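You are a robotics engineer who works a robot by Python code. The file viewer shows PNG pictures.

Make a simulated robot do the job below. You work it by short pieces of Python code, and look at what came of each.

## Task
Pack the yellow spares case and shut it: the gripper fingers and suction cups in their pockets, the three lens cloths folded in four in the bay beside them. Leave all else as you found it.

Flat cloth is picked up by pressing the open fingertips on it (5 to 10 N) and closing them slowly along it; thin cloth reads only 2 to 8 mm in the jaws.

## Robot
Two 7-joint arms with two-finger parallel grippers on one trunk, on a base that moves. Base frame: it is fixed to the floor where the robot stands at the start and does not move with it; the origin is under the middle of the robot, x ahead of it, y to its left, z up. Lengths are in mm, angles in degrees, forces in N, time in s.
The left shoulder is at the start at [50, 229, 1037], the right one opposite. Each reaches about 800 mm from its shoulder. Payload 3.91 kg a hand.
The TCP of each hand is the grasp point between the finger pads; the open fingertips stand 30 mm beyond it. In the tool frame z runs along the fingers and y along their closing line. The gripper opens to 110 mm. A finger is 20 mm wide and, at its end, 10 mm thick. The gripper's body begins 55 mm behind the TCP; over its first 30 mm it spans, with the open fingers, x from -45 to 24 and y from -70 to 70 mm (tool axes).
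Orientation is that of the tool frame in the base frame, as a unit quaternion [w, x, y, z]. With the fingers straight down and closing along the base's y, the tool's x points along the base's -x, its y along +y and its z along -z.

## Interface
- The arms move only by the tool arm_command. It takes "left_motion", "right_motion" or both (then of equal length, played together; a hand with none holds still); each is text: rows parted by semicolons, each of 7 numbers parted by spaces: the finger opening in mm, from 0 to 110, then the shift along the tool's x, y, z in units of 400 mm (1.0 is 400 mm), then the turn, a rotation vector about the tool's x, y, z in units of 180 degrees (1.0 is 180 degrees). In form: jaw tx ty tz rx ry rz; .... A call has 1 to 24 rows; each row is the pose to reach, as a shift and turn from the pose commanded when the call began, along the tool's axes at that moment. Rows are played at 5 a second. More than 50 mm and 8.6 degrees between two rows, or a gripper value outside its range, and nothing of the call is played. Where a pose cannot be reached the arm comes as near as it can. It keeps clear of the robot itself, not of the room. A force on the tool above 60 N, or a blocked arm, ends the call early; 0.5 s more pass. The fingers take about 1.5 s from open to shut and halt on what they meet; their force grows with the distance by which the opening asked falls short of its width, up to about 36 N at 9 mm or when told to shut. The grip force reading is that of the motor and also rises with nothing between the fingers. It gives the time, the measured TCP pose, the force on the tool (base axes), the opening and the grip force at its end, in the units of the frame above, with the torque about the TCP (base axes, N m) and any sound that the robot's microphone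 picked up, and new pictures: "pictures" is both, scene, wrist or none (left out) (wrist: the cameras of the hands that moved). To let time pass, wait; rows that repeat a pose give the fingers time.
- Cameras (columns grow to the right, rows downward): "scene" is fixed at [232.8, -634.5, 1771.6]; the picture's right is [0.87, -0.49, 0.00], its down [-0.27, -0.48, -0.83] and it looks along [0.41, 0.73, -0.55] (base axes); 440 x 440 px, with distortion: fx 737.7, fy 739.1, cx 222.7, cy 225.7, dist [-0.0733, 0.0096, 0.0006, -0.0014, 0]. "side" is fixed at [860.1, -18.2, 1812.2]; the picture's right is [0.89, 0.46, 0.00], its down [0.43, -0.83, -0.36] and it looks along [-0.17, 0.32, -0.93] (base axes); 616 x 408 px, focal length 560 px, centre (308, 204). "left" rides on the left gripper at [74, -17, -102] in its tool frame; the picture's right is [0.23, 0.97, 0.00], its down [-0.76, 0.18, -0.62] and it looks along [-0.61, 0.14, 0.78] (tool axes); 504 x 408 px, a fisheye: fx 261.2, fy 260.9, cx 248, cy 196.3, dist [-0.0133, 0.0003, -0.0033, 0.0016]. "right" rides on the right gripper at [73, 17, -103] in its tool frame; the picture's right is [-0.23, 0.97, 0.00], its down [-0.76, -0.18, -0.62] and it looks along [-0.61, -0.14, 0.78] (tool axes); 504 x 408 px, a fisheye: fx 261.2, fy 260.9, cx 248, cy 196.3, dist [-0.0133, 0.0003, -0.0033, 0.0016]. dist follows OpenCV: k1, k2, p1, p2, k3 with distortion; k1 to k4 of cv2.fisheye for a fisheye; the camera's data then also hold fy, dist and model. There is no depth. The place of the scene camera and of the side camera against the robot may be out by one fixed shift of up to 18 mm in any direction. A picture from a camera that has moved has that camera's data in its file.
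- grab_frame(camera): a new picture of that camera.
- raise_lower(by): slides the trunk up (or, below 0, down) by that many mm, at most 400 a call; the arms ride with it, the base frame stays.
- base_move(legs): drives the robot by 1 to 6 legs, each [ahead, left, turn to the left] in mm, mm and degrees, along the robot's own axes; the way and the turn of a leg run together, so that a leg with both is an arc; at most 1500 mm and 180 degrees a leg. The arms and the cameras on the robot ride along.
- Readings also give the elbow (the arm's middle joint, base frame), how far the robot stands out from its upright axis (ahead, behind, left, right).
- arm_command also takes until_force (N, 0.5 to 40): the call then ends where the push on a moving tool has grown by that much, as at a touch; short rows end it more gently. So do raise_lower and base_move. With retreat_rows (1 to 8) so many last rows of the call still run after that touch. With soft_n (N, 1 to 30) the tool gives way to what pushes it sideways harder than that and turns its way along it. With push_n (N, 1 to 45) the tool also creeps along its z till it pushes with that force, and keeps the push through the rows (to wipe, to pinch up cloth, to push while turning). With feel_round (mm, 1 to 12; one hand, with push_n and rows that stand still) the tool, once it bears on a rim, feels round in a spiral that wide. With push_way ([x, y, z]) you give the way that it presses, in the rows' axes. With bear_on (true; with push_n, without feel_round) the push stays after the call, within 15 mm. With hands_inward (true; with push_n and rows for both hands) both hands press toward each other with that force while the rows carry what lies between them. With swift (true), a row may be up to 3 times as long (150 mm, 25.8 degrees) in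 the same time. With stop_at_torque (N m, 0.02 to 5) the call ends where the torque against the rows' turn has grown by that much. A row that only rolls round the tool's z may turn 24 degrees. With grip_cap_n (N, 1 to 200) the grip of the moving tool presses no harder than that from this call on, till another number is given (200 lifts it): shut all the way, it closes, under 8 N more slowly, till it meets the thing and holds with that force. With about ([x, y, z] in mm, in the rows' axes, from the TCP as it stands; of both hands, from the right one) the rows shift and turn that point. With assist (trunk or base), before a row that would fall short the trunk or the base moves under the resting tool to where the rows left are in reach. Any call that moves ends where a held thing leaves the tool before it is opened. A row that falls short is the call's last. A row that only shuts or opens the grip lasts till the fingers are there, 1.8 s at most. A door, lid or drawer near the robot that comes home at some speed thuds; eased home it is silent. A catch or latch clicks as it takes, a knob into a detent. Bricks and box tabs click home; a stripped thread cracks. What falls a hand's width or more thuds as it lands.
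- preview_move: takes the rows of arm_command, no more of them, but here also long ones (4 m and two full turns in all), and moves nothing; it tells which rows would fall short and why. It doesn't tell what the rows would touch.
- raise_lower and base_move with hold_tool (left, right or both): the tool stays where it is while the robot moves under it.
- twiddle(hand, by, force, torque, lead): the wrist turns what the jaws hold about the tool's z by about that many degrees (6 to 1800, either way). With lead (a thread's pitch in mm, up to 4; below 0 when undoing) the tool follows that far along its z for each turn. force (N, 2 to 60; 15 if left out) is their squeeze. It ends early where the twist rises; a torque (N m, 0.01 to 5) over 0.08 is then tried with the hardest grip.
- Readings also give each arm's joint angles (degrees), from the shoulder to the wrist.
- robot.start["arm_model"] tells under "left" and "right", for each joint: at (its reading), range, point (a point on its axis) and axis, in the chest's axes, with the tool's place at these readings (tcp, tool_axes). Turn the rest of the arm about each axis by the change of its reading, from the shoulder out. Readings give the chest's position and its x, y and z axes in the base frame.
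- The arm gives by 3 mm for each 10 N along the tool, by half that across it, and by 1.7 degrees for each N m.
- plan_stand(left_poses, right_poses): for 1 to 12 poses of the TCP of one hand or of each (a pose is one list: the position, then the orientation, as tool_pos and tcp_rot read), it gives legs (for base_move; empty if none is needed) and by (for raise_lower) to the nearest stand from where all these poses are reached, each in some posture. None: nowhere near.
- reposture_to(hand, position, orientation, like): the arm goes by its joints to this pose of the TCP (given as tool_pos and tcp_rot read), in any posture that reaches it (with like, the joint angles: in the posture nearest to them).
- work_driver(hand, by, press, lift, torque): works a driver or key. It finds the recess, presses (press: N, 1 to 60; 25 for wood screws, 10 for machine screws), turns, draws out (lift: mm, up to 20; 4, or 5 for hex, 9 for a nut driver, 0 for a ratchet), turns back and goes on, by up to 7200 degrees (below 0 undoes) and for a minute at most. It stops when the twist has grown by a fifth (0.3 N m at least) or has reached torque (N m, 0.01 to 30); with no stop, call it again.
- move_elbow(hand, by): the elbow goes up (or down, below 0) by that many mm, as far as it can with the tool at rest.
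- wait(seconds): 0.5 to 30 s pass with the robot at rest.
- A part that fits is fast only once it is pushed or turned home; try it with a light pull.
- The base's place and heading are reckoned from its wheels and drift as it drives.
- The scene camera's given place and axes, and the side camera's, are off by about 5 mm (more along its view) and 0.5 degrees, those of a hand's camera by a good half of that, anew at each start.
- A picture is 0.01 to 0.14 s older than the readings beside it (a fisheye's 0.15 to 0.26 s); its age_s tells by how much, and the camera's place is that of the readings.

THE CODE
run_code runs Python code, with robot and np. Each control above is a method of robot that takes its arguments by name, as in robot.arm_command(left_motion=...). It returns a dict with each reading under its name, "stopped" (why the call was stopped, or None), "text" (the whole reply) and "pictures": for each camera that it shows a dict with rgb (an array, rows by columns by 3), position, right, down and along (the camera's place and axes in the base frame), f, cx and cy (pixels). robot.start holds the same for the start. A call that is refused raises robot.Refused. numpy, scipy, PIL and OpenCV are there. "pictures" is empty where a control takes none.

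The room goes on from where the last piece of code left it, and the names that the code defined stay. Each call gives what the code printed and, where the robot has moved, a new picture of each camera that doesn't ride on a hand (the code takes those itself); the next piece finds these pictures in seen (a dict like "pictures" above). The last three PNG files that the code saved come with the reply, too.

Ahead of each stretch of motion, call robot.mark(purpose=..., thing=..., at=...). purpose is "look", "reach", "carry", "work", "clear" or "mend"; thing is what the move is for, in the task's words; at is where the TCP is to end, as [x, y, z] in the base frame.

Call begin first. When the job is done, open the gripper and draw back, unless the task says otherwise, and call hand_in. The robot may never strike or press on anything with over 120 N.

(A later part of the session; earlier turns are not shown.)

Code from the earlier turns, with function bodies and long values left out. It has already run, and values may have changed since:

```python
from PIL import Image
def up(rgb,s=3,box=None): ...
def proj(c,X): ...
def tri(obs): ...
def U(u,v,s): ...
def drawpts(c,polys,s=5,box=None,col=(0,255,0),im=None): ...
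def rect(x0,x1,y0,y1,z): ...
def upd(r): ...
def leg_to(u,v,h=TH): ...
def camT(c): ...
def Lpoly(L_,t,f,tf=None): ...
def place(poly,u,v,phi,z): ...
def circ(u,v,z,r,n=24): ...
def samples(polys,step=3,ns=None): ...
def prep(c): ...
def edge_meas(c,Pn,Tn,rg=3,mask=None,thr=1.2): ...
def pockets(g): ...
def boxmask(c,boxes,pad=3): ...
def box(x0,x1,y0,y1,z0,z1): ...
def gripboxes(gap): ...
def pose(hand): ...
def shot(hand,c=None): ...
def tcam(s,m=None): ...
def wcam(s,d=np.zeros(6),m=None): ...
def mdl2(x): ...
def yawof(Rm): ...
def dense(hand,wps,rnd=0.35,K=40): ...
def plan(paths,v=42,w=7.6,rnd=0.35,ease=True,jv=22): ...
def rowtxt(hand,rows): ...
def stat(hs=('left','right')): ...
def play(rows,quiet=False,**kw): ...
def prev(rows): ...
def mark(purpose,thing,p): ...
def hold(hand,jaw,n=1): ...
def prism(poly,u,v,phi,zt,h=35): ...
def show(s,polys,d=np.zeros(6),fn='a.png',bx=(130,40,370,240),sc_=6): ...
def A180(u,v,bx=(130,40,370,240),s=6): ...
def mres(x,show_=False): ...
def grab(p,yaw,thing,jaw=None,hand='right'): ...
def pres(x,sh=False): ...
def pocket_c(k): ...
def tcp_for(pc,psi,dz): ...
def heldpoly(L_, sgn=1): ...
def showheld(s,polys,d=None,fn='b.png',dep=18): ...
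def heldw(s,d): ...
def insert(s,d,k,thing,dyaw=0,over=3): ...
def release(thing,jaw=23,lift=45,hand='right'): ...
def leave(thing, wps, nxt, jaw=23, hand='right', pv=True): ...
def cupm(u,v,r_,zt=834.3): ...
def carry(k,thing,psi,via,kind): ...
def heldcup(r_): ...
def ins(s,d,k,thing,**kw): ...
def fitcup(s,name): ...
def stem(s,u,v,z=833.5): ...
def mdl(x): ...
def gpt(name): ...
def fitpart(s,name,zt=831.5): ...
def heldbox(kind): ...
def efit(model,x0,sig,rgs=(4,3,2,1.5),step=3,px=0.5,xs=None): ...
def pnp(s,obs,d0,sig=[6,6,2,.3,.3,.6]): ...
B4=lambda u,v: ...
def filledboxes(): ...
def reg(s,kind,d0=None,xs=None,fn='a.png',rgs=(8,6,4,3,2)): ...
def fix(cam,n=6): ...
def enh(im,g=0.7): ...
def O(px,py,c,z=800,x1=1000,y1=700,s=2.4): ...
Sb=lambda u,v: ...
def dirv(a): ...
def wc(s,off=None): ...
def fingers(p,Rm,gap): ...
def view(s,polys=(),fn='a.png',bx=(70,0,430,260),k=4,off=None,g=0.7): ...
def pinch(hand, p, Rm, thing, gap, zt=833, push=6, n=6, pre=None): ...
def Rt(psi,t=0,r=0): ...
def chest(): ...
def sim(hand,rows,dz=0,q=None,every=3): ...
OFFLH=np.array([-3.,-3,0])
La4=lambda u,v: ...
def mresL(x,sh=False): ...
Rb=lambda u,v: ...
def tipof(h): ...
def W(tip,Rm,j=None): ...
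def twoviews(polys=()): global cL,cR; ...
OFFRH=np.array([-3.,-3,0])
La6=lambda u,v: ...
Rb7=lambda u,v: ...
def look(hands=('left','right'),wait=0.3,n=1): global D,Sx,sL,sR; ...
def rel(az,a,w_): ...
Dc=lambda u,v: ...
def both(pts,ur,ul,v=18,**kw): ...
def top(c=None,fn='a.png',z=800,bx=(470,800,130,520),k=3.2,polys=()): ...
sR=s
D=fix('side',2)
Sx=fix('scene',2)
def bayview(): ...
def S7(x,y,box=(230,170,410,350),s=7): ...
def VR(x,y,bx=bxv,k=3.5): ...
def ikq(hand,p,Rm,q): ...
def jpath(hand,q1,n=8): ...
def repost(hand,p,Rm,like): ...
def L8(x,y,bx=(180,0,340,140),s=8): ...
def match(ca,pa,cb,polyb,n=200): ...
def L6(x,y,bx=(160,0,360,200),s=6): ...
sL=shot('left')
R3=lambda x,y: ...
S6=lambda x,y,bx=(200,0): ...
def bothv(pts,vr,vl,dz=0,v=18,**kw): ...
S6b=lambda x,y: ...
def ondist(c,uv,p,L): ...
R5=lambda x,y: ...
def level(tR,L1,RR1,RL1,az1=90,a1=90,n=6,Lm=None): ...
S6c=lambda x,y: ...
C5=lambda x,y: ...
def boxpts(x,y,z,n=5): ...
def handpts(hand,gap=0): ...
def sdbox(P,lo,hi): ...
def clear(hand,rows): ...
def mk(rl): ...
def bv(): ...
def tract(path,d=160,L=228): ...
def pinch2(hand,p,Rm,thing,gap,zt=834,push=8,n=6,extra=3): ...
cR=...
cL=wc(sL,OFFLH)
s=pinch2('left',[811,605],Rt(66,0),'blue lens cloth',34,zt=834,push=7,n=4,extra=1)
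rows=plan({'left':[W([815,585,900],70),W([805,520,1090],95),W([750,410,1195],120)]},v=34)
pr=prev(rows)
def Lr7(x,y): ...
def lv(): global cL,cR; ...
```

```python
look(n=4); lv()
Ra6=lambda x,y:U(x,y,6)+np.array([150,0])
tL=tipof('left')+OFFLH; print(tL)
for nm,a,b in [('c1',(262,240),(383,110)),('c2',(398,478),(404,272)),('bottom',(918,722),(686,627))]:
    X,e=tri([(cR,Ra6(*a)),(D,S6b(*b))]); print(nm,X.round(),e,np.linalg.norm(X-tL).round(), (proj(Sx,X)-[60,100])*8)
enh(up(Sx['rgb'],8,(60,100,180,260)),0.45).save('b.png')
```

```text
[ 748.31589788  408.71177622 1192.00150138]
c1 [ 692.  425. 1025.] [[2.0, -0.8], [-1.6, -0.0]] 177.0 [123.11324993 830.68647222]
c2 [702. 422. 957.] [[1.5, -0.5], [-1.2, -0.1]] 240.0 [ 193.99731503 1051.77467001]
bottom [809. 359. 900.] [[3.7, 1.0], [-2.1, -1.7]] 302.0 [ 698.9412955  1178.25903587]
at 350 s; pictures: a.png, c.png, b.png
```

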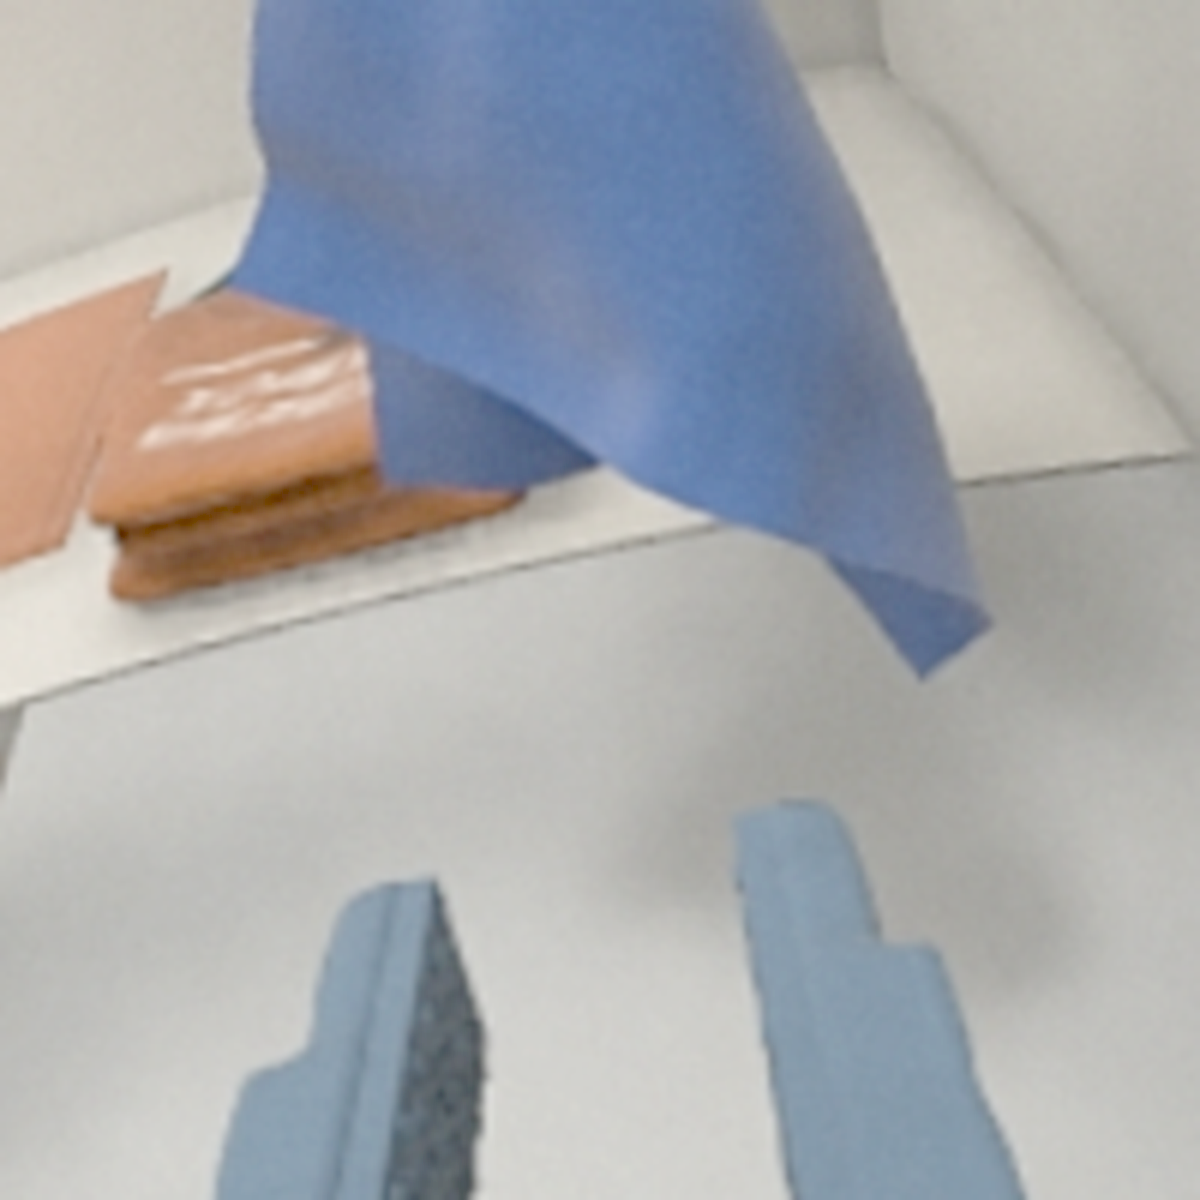

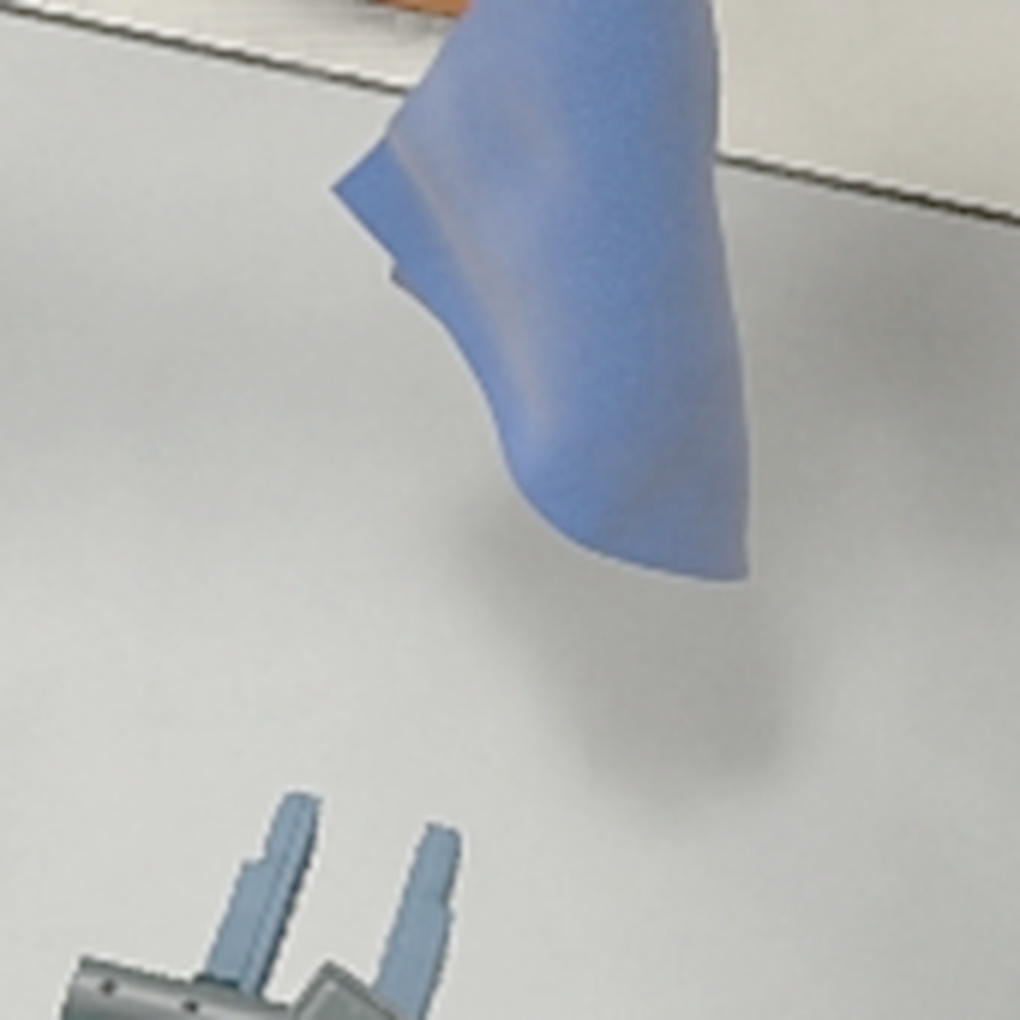

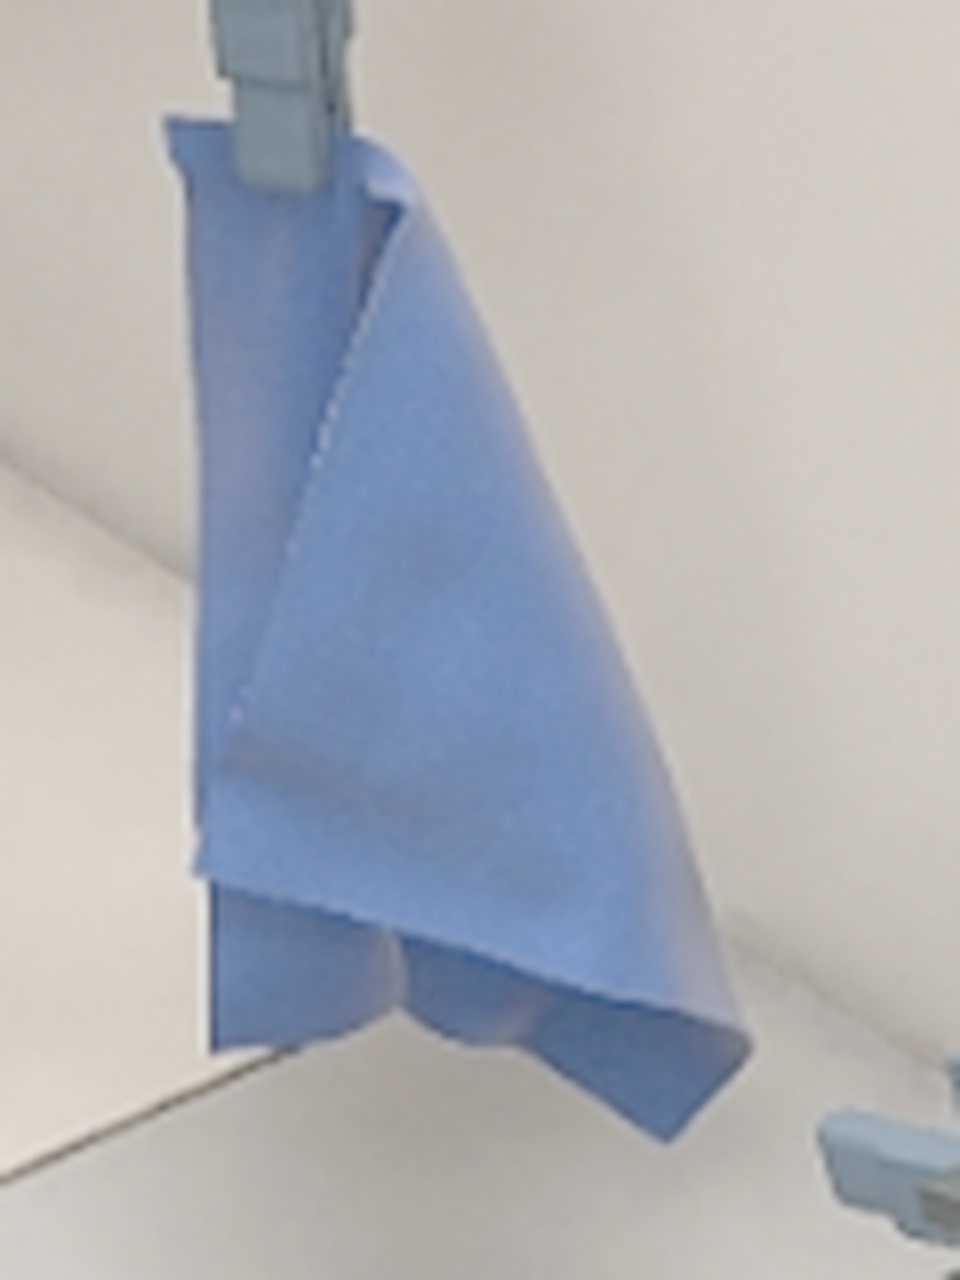

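```python
look(wait=2.8); lv(); enh(up(Sx['rgb'],8,(60,100,180,260)),0.45).save('b.png')
```

```text
at 350 s; pictures: a.png, c.png, b.png
```

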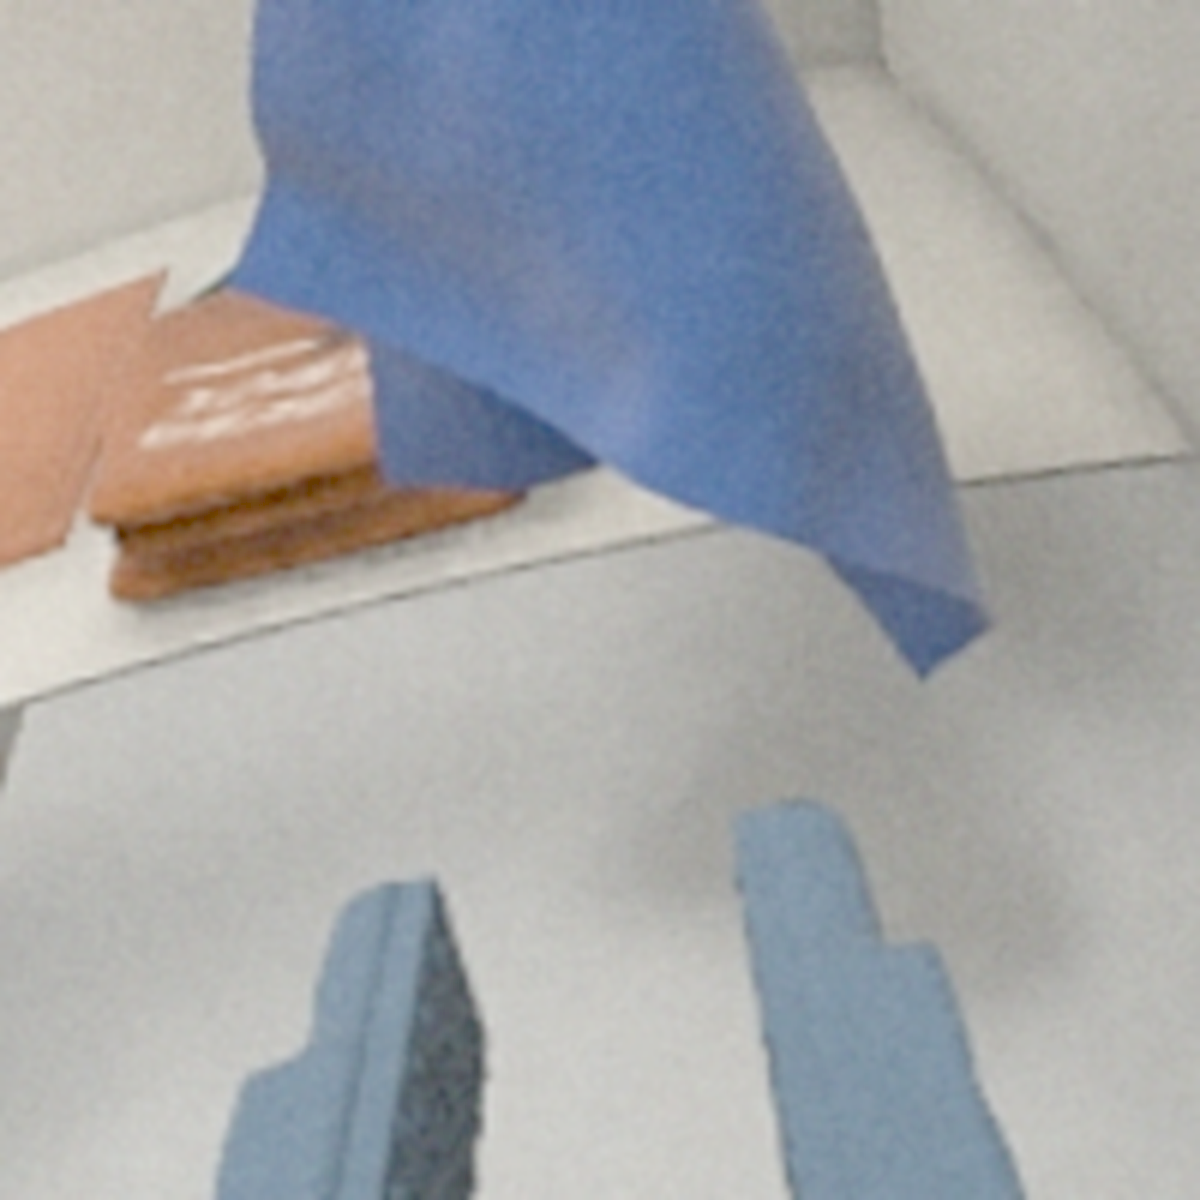

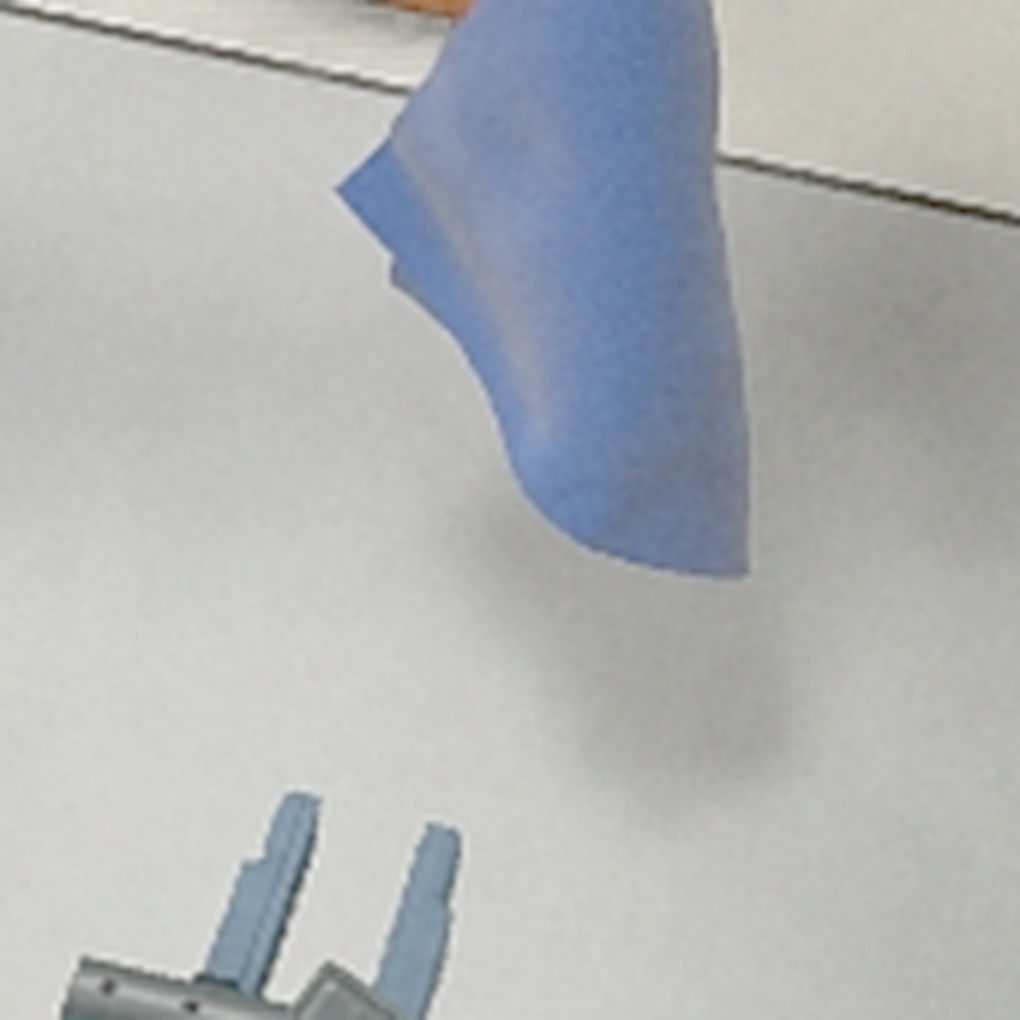

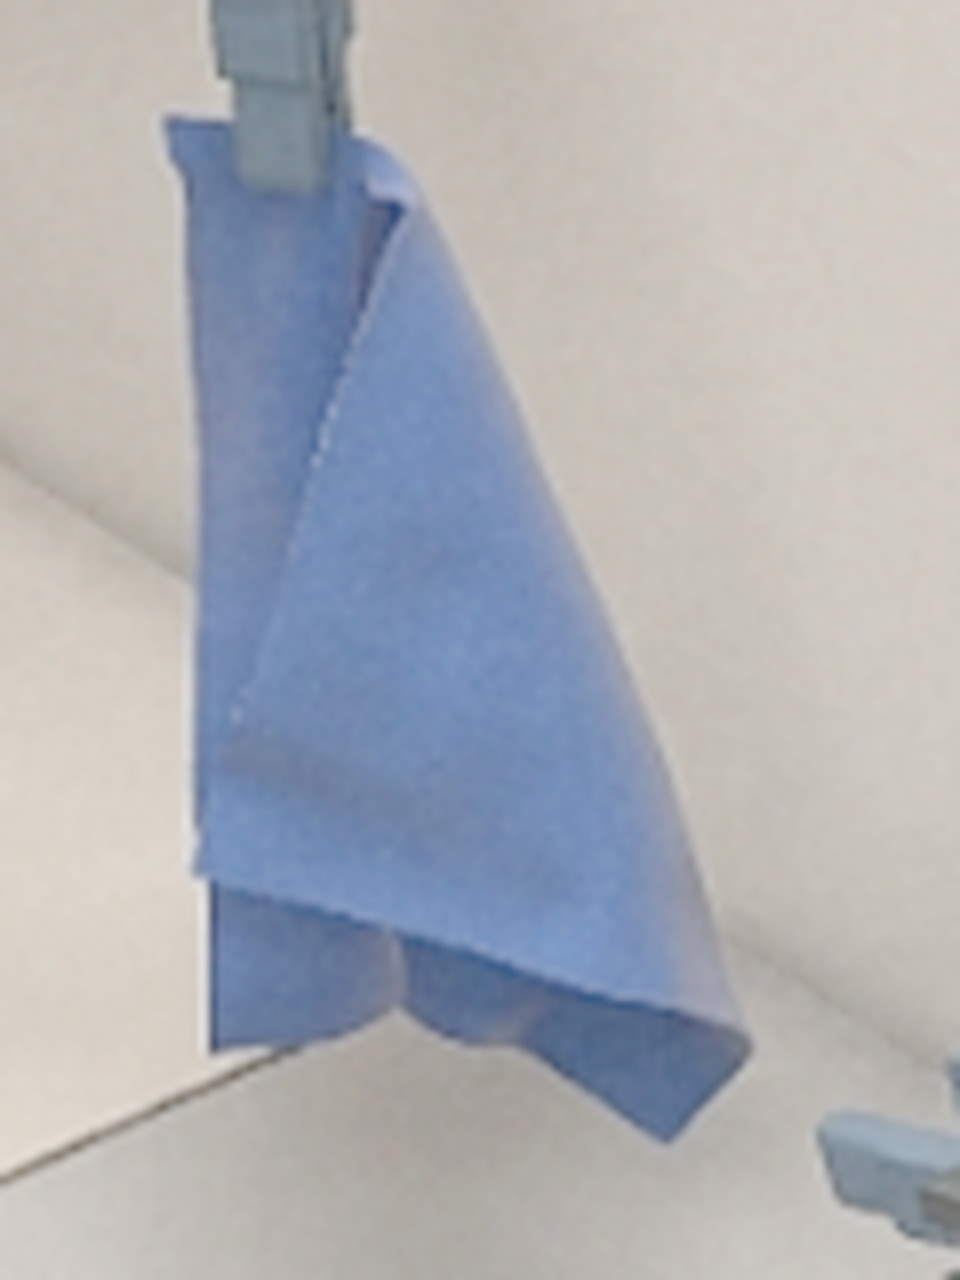

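```python
C8=lambda x,y:U(x,y,8)+np.array([60,100])
X,e=tri([(cR,Ra6(225,286)),(D,S6b(333,189)),(Sx,C8(194,875))]); print('c1',X.round(),e,np.linalg.norm(X-tL).round())
pl=[C8(*p) for p in [(194,875),(390,925),(560,985),(700,1015),(750,1045)]]
for p in [(300,312),(400,345),(500,400),(620,475),(820,555),(990,622)]: print(p,match(cR,Ra6(*p),Sx,pl))
pl=[C8(*p) for p in [(194,875),(205,790),(235,720),(290,560),(340,390),(400,215)]]
for p in [(262,200),(265,165),(252,100),(255,5)]: print(p,match(cR,Ra6(*p),Sx,pl))
print(tri([(cR,Ra6(385,486)),(Sx,C8(212,1053))]))
```

```text
c1 [ 689.  390. 1031.] [[0.8, -0.9], [-0.4, 0.4], [-0.3, 0.2]] 173.0
(300, 312) (array([ 703.,  372., 1026.]), np.float64(0.0), np.float64(0.46))
(400, 345) (array([ 719.,  366., 1017.]), np.float64(0.1), np.float64(0.84))
(500, 400) (array([ 736.,  349., 1008.]), np.float64(0.0), np.float64(1.41))
(620, 475) (array([753., 330., 999.]), np.float64(0.0), np.float64(2.07))
(820, 555) (array([783., 317., 983.]), np.float64(0.0), np.float64(3.08))
(990, 622) (array([818., 346., 942.]), np.float64(4.0), np.float64(4.0))
(262, 200) (array([ 699.,  397., 1043.]), np.float64(0.1), np.float64(0.8))
(265, 165) (array([ 702.,  397., 1050.]), np.float64(0.1), np.float64(1.21))
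(252, 100) (array([ 705.,  390., 1066.]), np.float64(0.0), np.float64(1.93))
(255, 5) (array([ 712.,  386., 1085.]), np.float64(0.1), np.float64(2.44))
(array([699.17837491, 409.27826925, 964.28297974]), [[-0.0, -0.8], [0.1, 0.5]])
at 350 s; pictures: none, as the robot has not moved
```

```python
mark('reach','blue lens cloth',[735,235,1058])
RRb=Rt(-110,74)
rows=plan({'left':[W([743,397,1195],180),W([738,388,1195],240)],'right':[W([745,225,1040],Rt(-100,73),28),W([742,262,1052],RRb,28)]},v=20,w=6)
pr=prev(rows); clear('right',rows['right'])
if 'every row' in pr['text']:
    r=play(rows); look(wait=2.8); lv(); enh(up(Sx['rgb'],8,(60,100,200,260)),0.45).save('b.png')
```

```text
preview 22 rows: every row is in reach
right clearance {'lid': (107, 0), 'left': (149, 0), 'front': (149, 0), 'back': (163, 0), 'parts': (191, 0), 'wall': (171, 0)}
  >> ["left joints allow a turn about the tool's z of: [290.0, -80.0]", "right joints allow a turn about the tool's z of: [320.0, -140.0]"]
left [ 737.8  387.9 1224.8] yaw -120.1 tilt 0.2 F [-0.3 -0.2  0. ] gap 2.4 grip 27.0 q [145, 14, -126, 79, -36, 89, 106] elb [ 524.  597. 1403.]
right [ 732.5  234.7 1059.6] yaw -110.0 tilt 74.2 F [-0.4 -0.3  0.9] gap 26.9 grip 0.0 q [98, 61, -109, 122, -26, 10, -70] elb [ 509. -182. 1176.]
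at 356 s; pictures: scene, side, a.png, c.png, b.png
```

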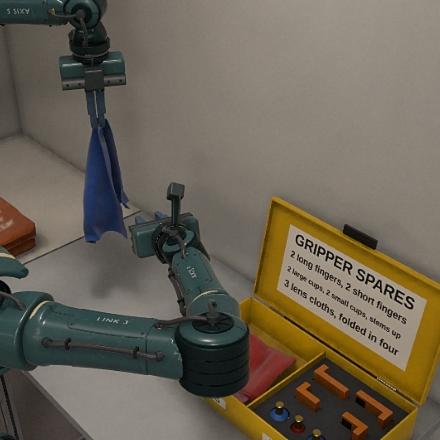

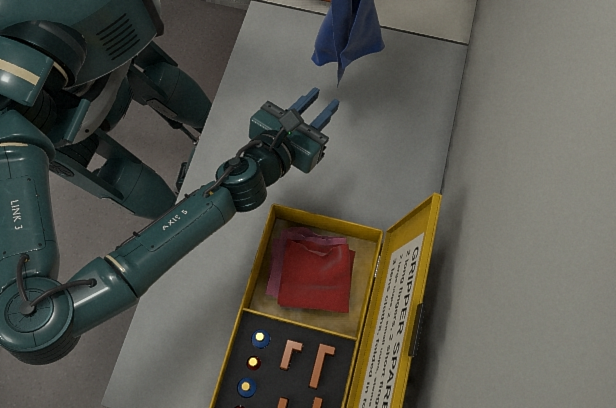

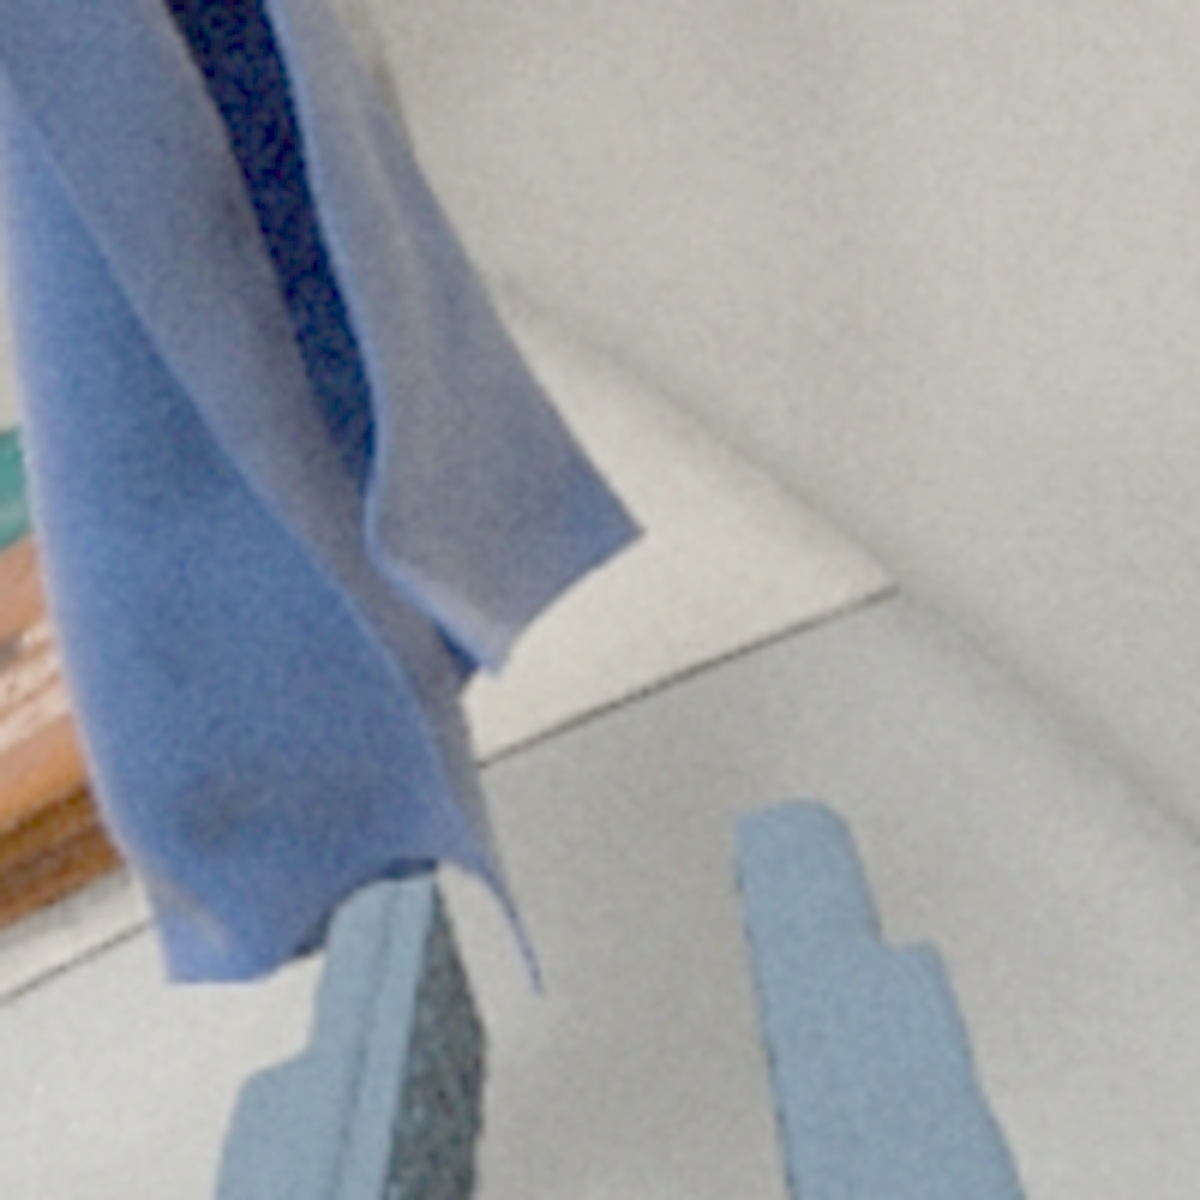

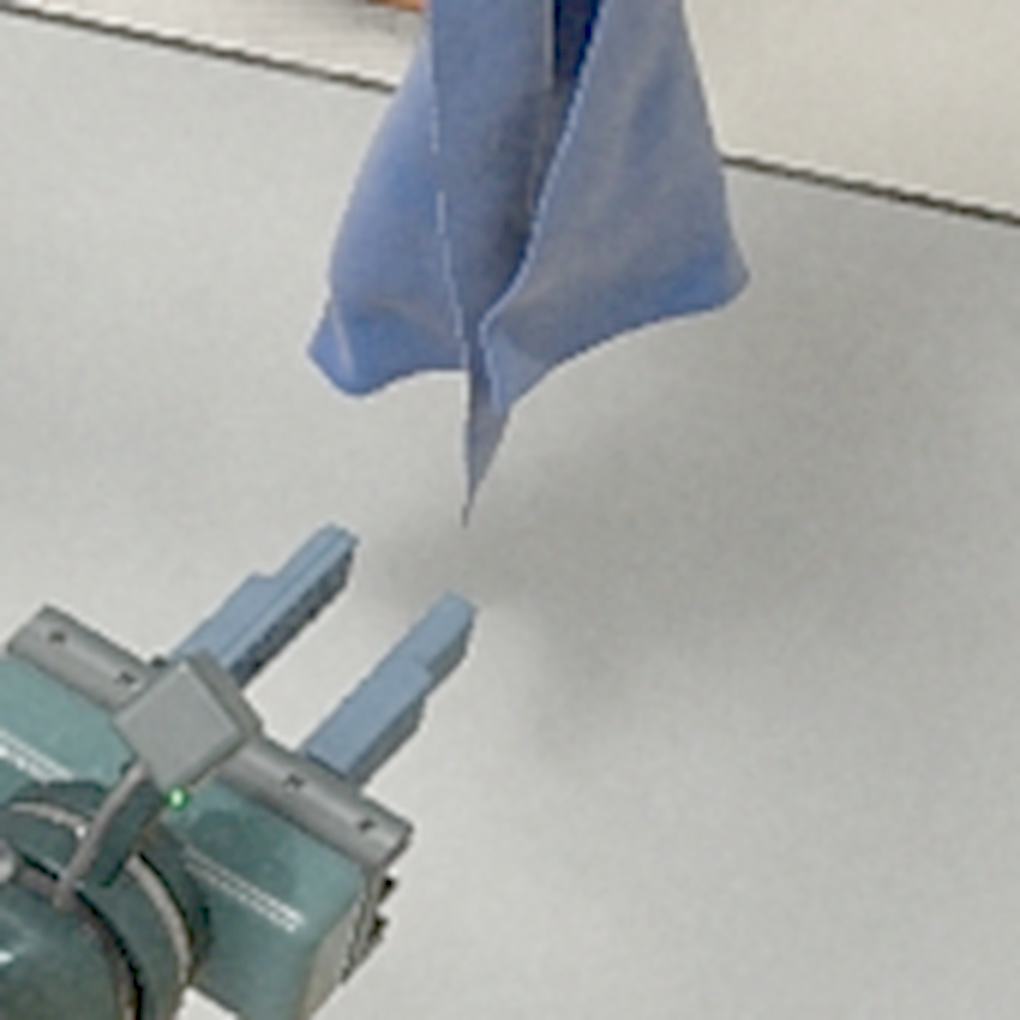

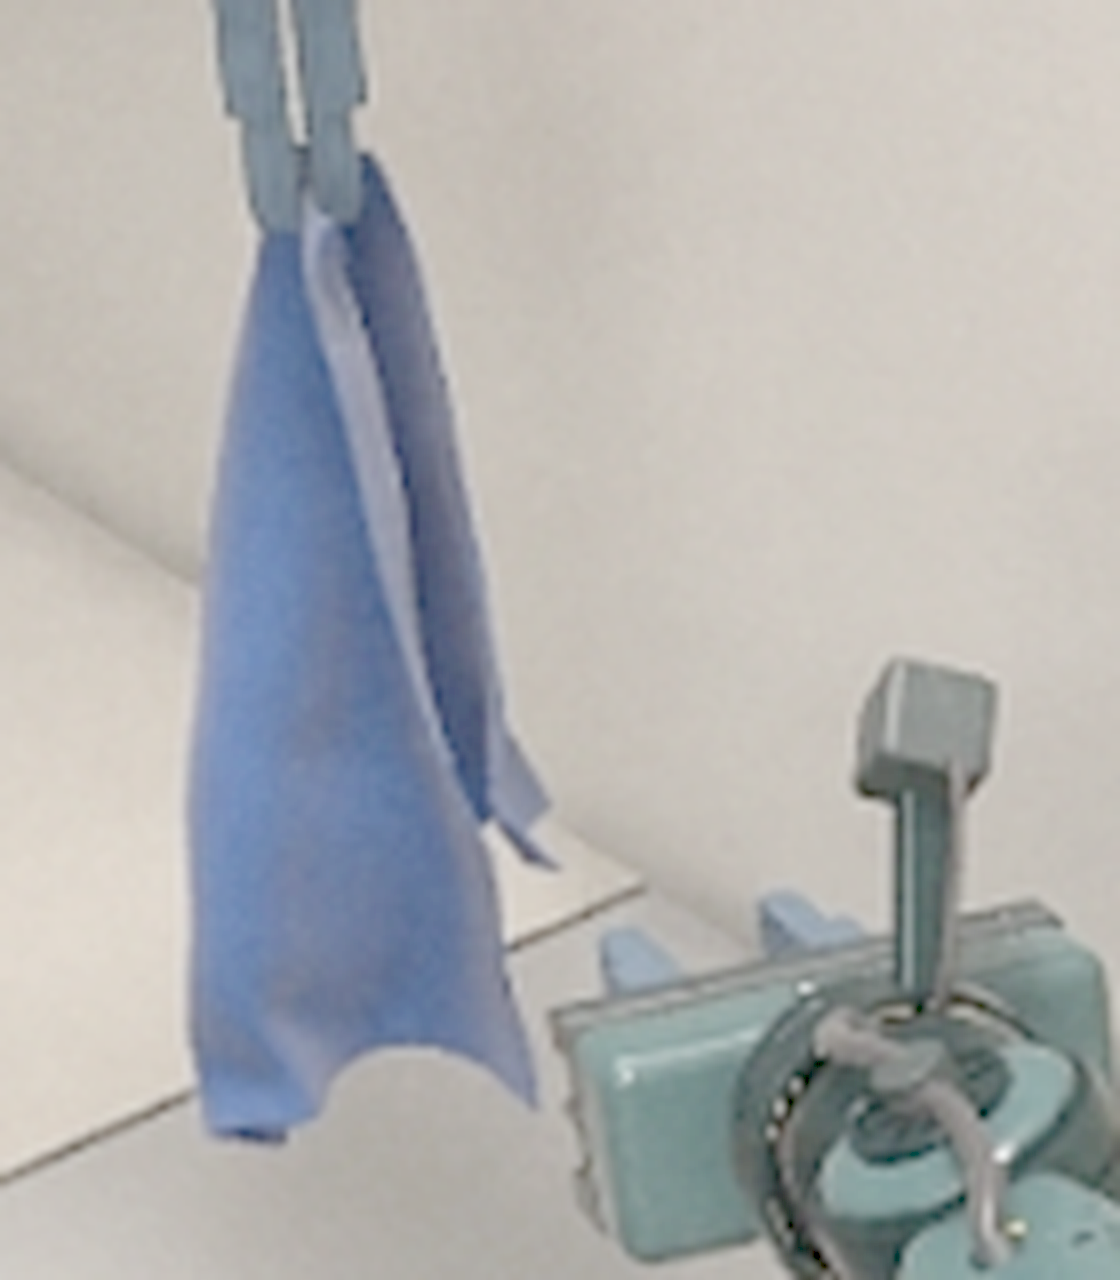

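```python
X,e=tri([(cR,Ra6(497,675)),(D,S6b(500,410)),(Sx,C8(560,868))]); print('c1',X.round(),e)
pl=[S6b(*p) for p in [(500,410),(482,325),(525,265),(560,130),(600,5)]]
for p in [(430,615),(372,555),(370,490),(378,420),(335,250),(275,20)]: print('E1',p,match(cR,Ra6(*p),D,pl))
pl=[S6b(*p) for p in [(500,410),(545,370),(640,325),(720,305),(748,280)]]
for p in [(520,635),(570,585),(645,533)]: print('E3',p,match(cR,Ra6(*p),D,pl))
pl=[S6b(*p) for p in [(464,527),(470,440),(462,340),(440,200),(430,30)]]
for p in [(541,995),(470,860),(420,720),(340,590),(240,470),(130,300),(40,140)]: print('E2',p,match(cR,Ra6(*p),D,pl))
ims=[]
for i in range(5):
    r=upd(robot.wait(seconds=0.5)); c_=robot.grab_frame(camera='side')['pictures']['side']; ims.append(np.array(enh(up(c_['rgb'],4,(300,0,390,100)),0.5)))
Image.fromarray(np.hstack(ims)).save('c.png')
look(wait=0); cL=wc(sL,OFFLH); cR=wc(sR,OFFRH); enh(up(sR['tc']['rgb'],6,(150,0,350,200)),0.5).save('a.png'); enh(up(D['rgb'],6,(260,0,430,170)),0.5).save('b.png')
```

```text
c1 [ 751.  327. 1035.] [[2.5, -0.5], [-0.8, -0.2], [-0.5, 0.0]]
E1 (430, 615) (array([ 745.,  341., 1040.]), np.float64(0.1), np.float64(0.66))
E1 (372, 555) (array([ 747.,  389., 1026.]), np.float64(0.0), np.float64(2.13))
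E1 (370, 490) (array([ 749.,  377., 1043.]), np.float64(0.1), np.float64(2.17))
E1 (378, 420) (array([ 751.,  361., 1062.]), np.float64(0.1), np.float64(2.11))
E1 (335, 250) (array([ 753.,  362., 1088.]), np.float64(0.1), np.float64(2.59))
E1 (275, 20) (array([ 757.,  369., 1121.]), np.float64(0.0), np.float64(3.38))
E3 (520, 635) (array([ 753.,  322., 1043.]), np.float64(1.1), np.float64(0.0))
E3 (570, 585) (array([ 772.,  367., 1018.]), np.float64(0.0), np.float64(1.55))
E3 (645, 533) (array([ 797.,  397., 1003.]), np.float64(0.0), np.float64(2.73))
E2 (541, 995) (array([742., 347., 955.]), np.float64(0.0), np.float64(0.24))
E2 (470, 860) (array([740., 354., 984.]), np.float64(0.0), np.float64(1.13))
E2 (420, 720) (array([ 739.,  344., 1022.]), np.float64(0.1), np.float64(1.61))
E2 (340, 590) (array([ 736.,  346., 1047.]), np.float64(0.0), np.float64(2.17))
E2 (240, 470) (array([ 730.,  352., 1067.]), np.float64(0.1), np.float64(2.67))
E2 (130, 300) (array([ 726.,  355., 1096.]), np.float64(0.1), np.float64(3.2))
E2 (40, 140) (array([ 723.,  355., 1121.]), np.float64(0.0), np.float64(3.6))
at 359 s; pictures: scene, side, c.png, a.png, b.png
```

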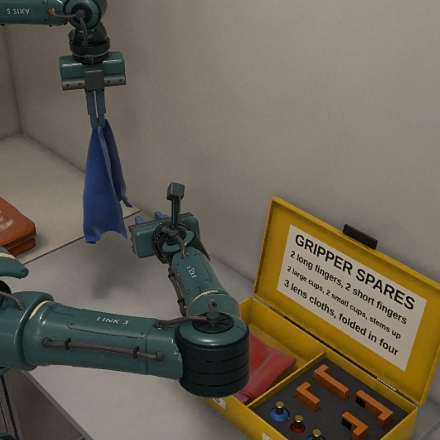

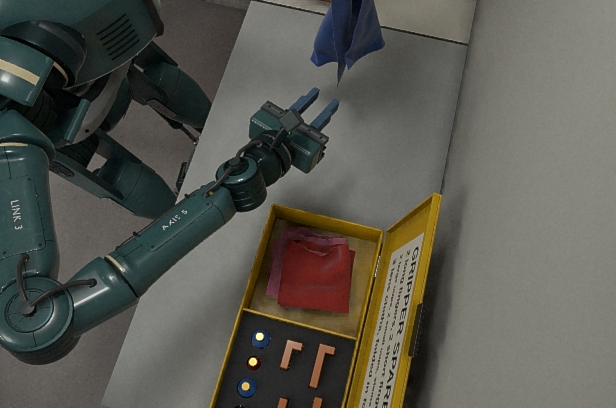

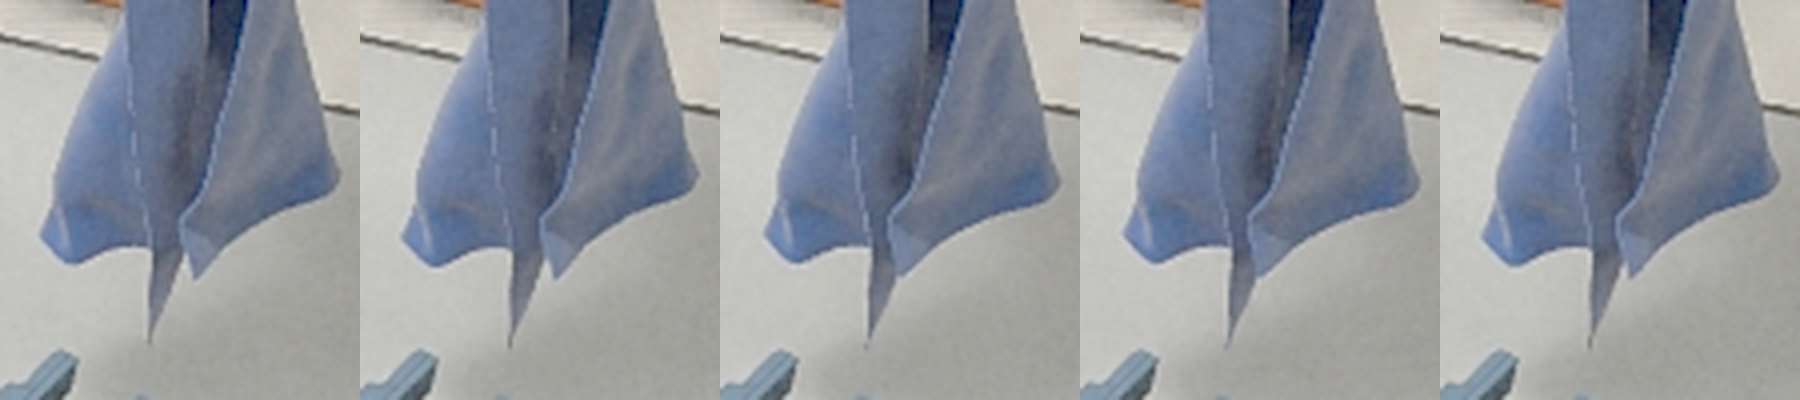

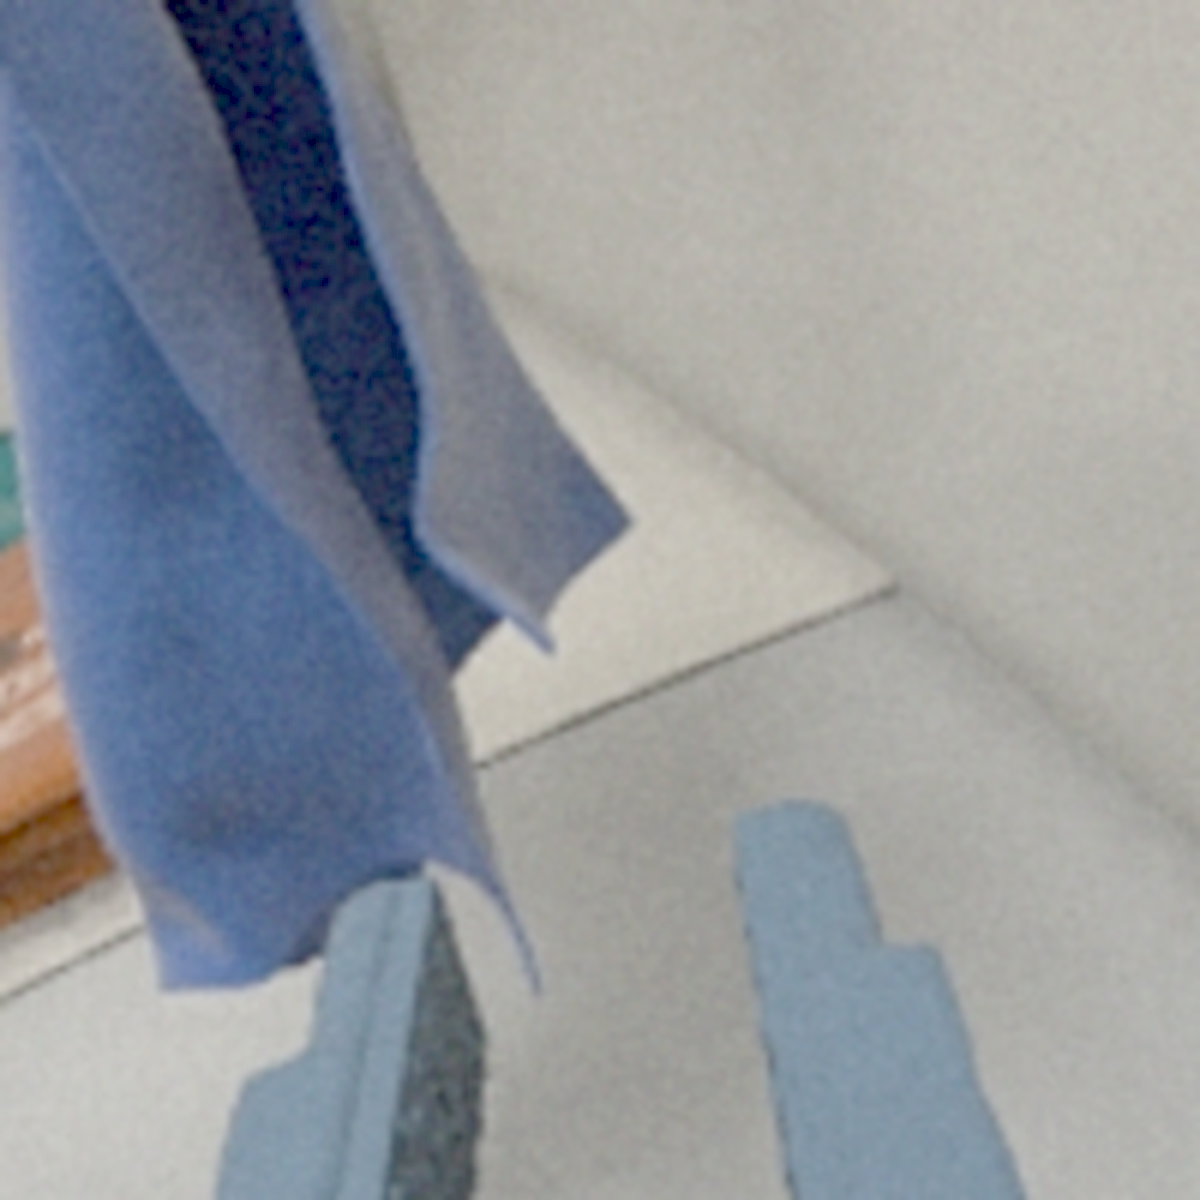

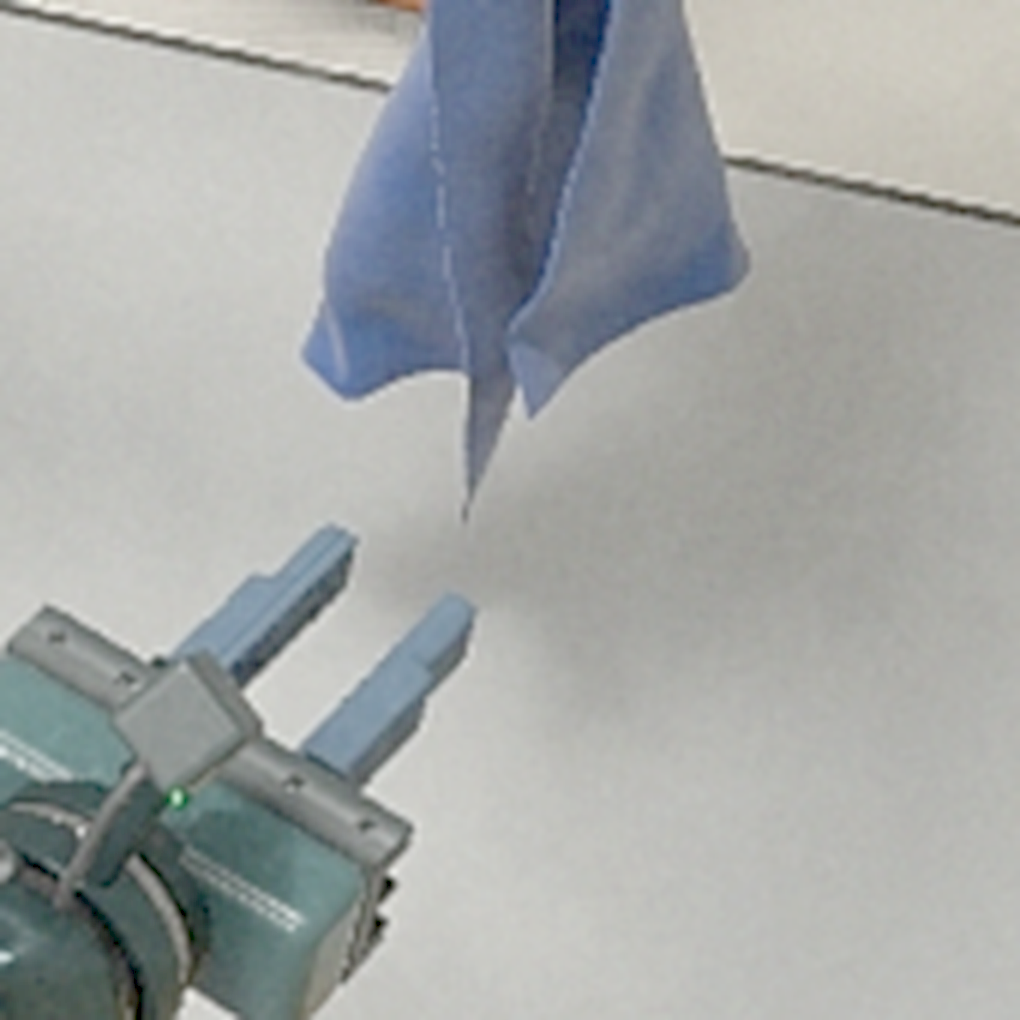

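```python
look(wait=0,n=4); cL=wc(sL,OFFLH); cR=wc(sR,OFFRH)
enh(up(Sx['rgb'],16,(90,160,160,230)),0.45).save('a.png'); enh(up(sL['tc']['rgb'],6,(150,40,350,240)),0.45).rotate(180).save('b.png'); enh(up(D['rgb'],14,(320,10,395,95)),0.45).save('c.png')
```

```text
at 359 s; pictures: a.png, b.png, c.png
```

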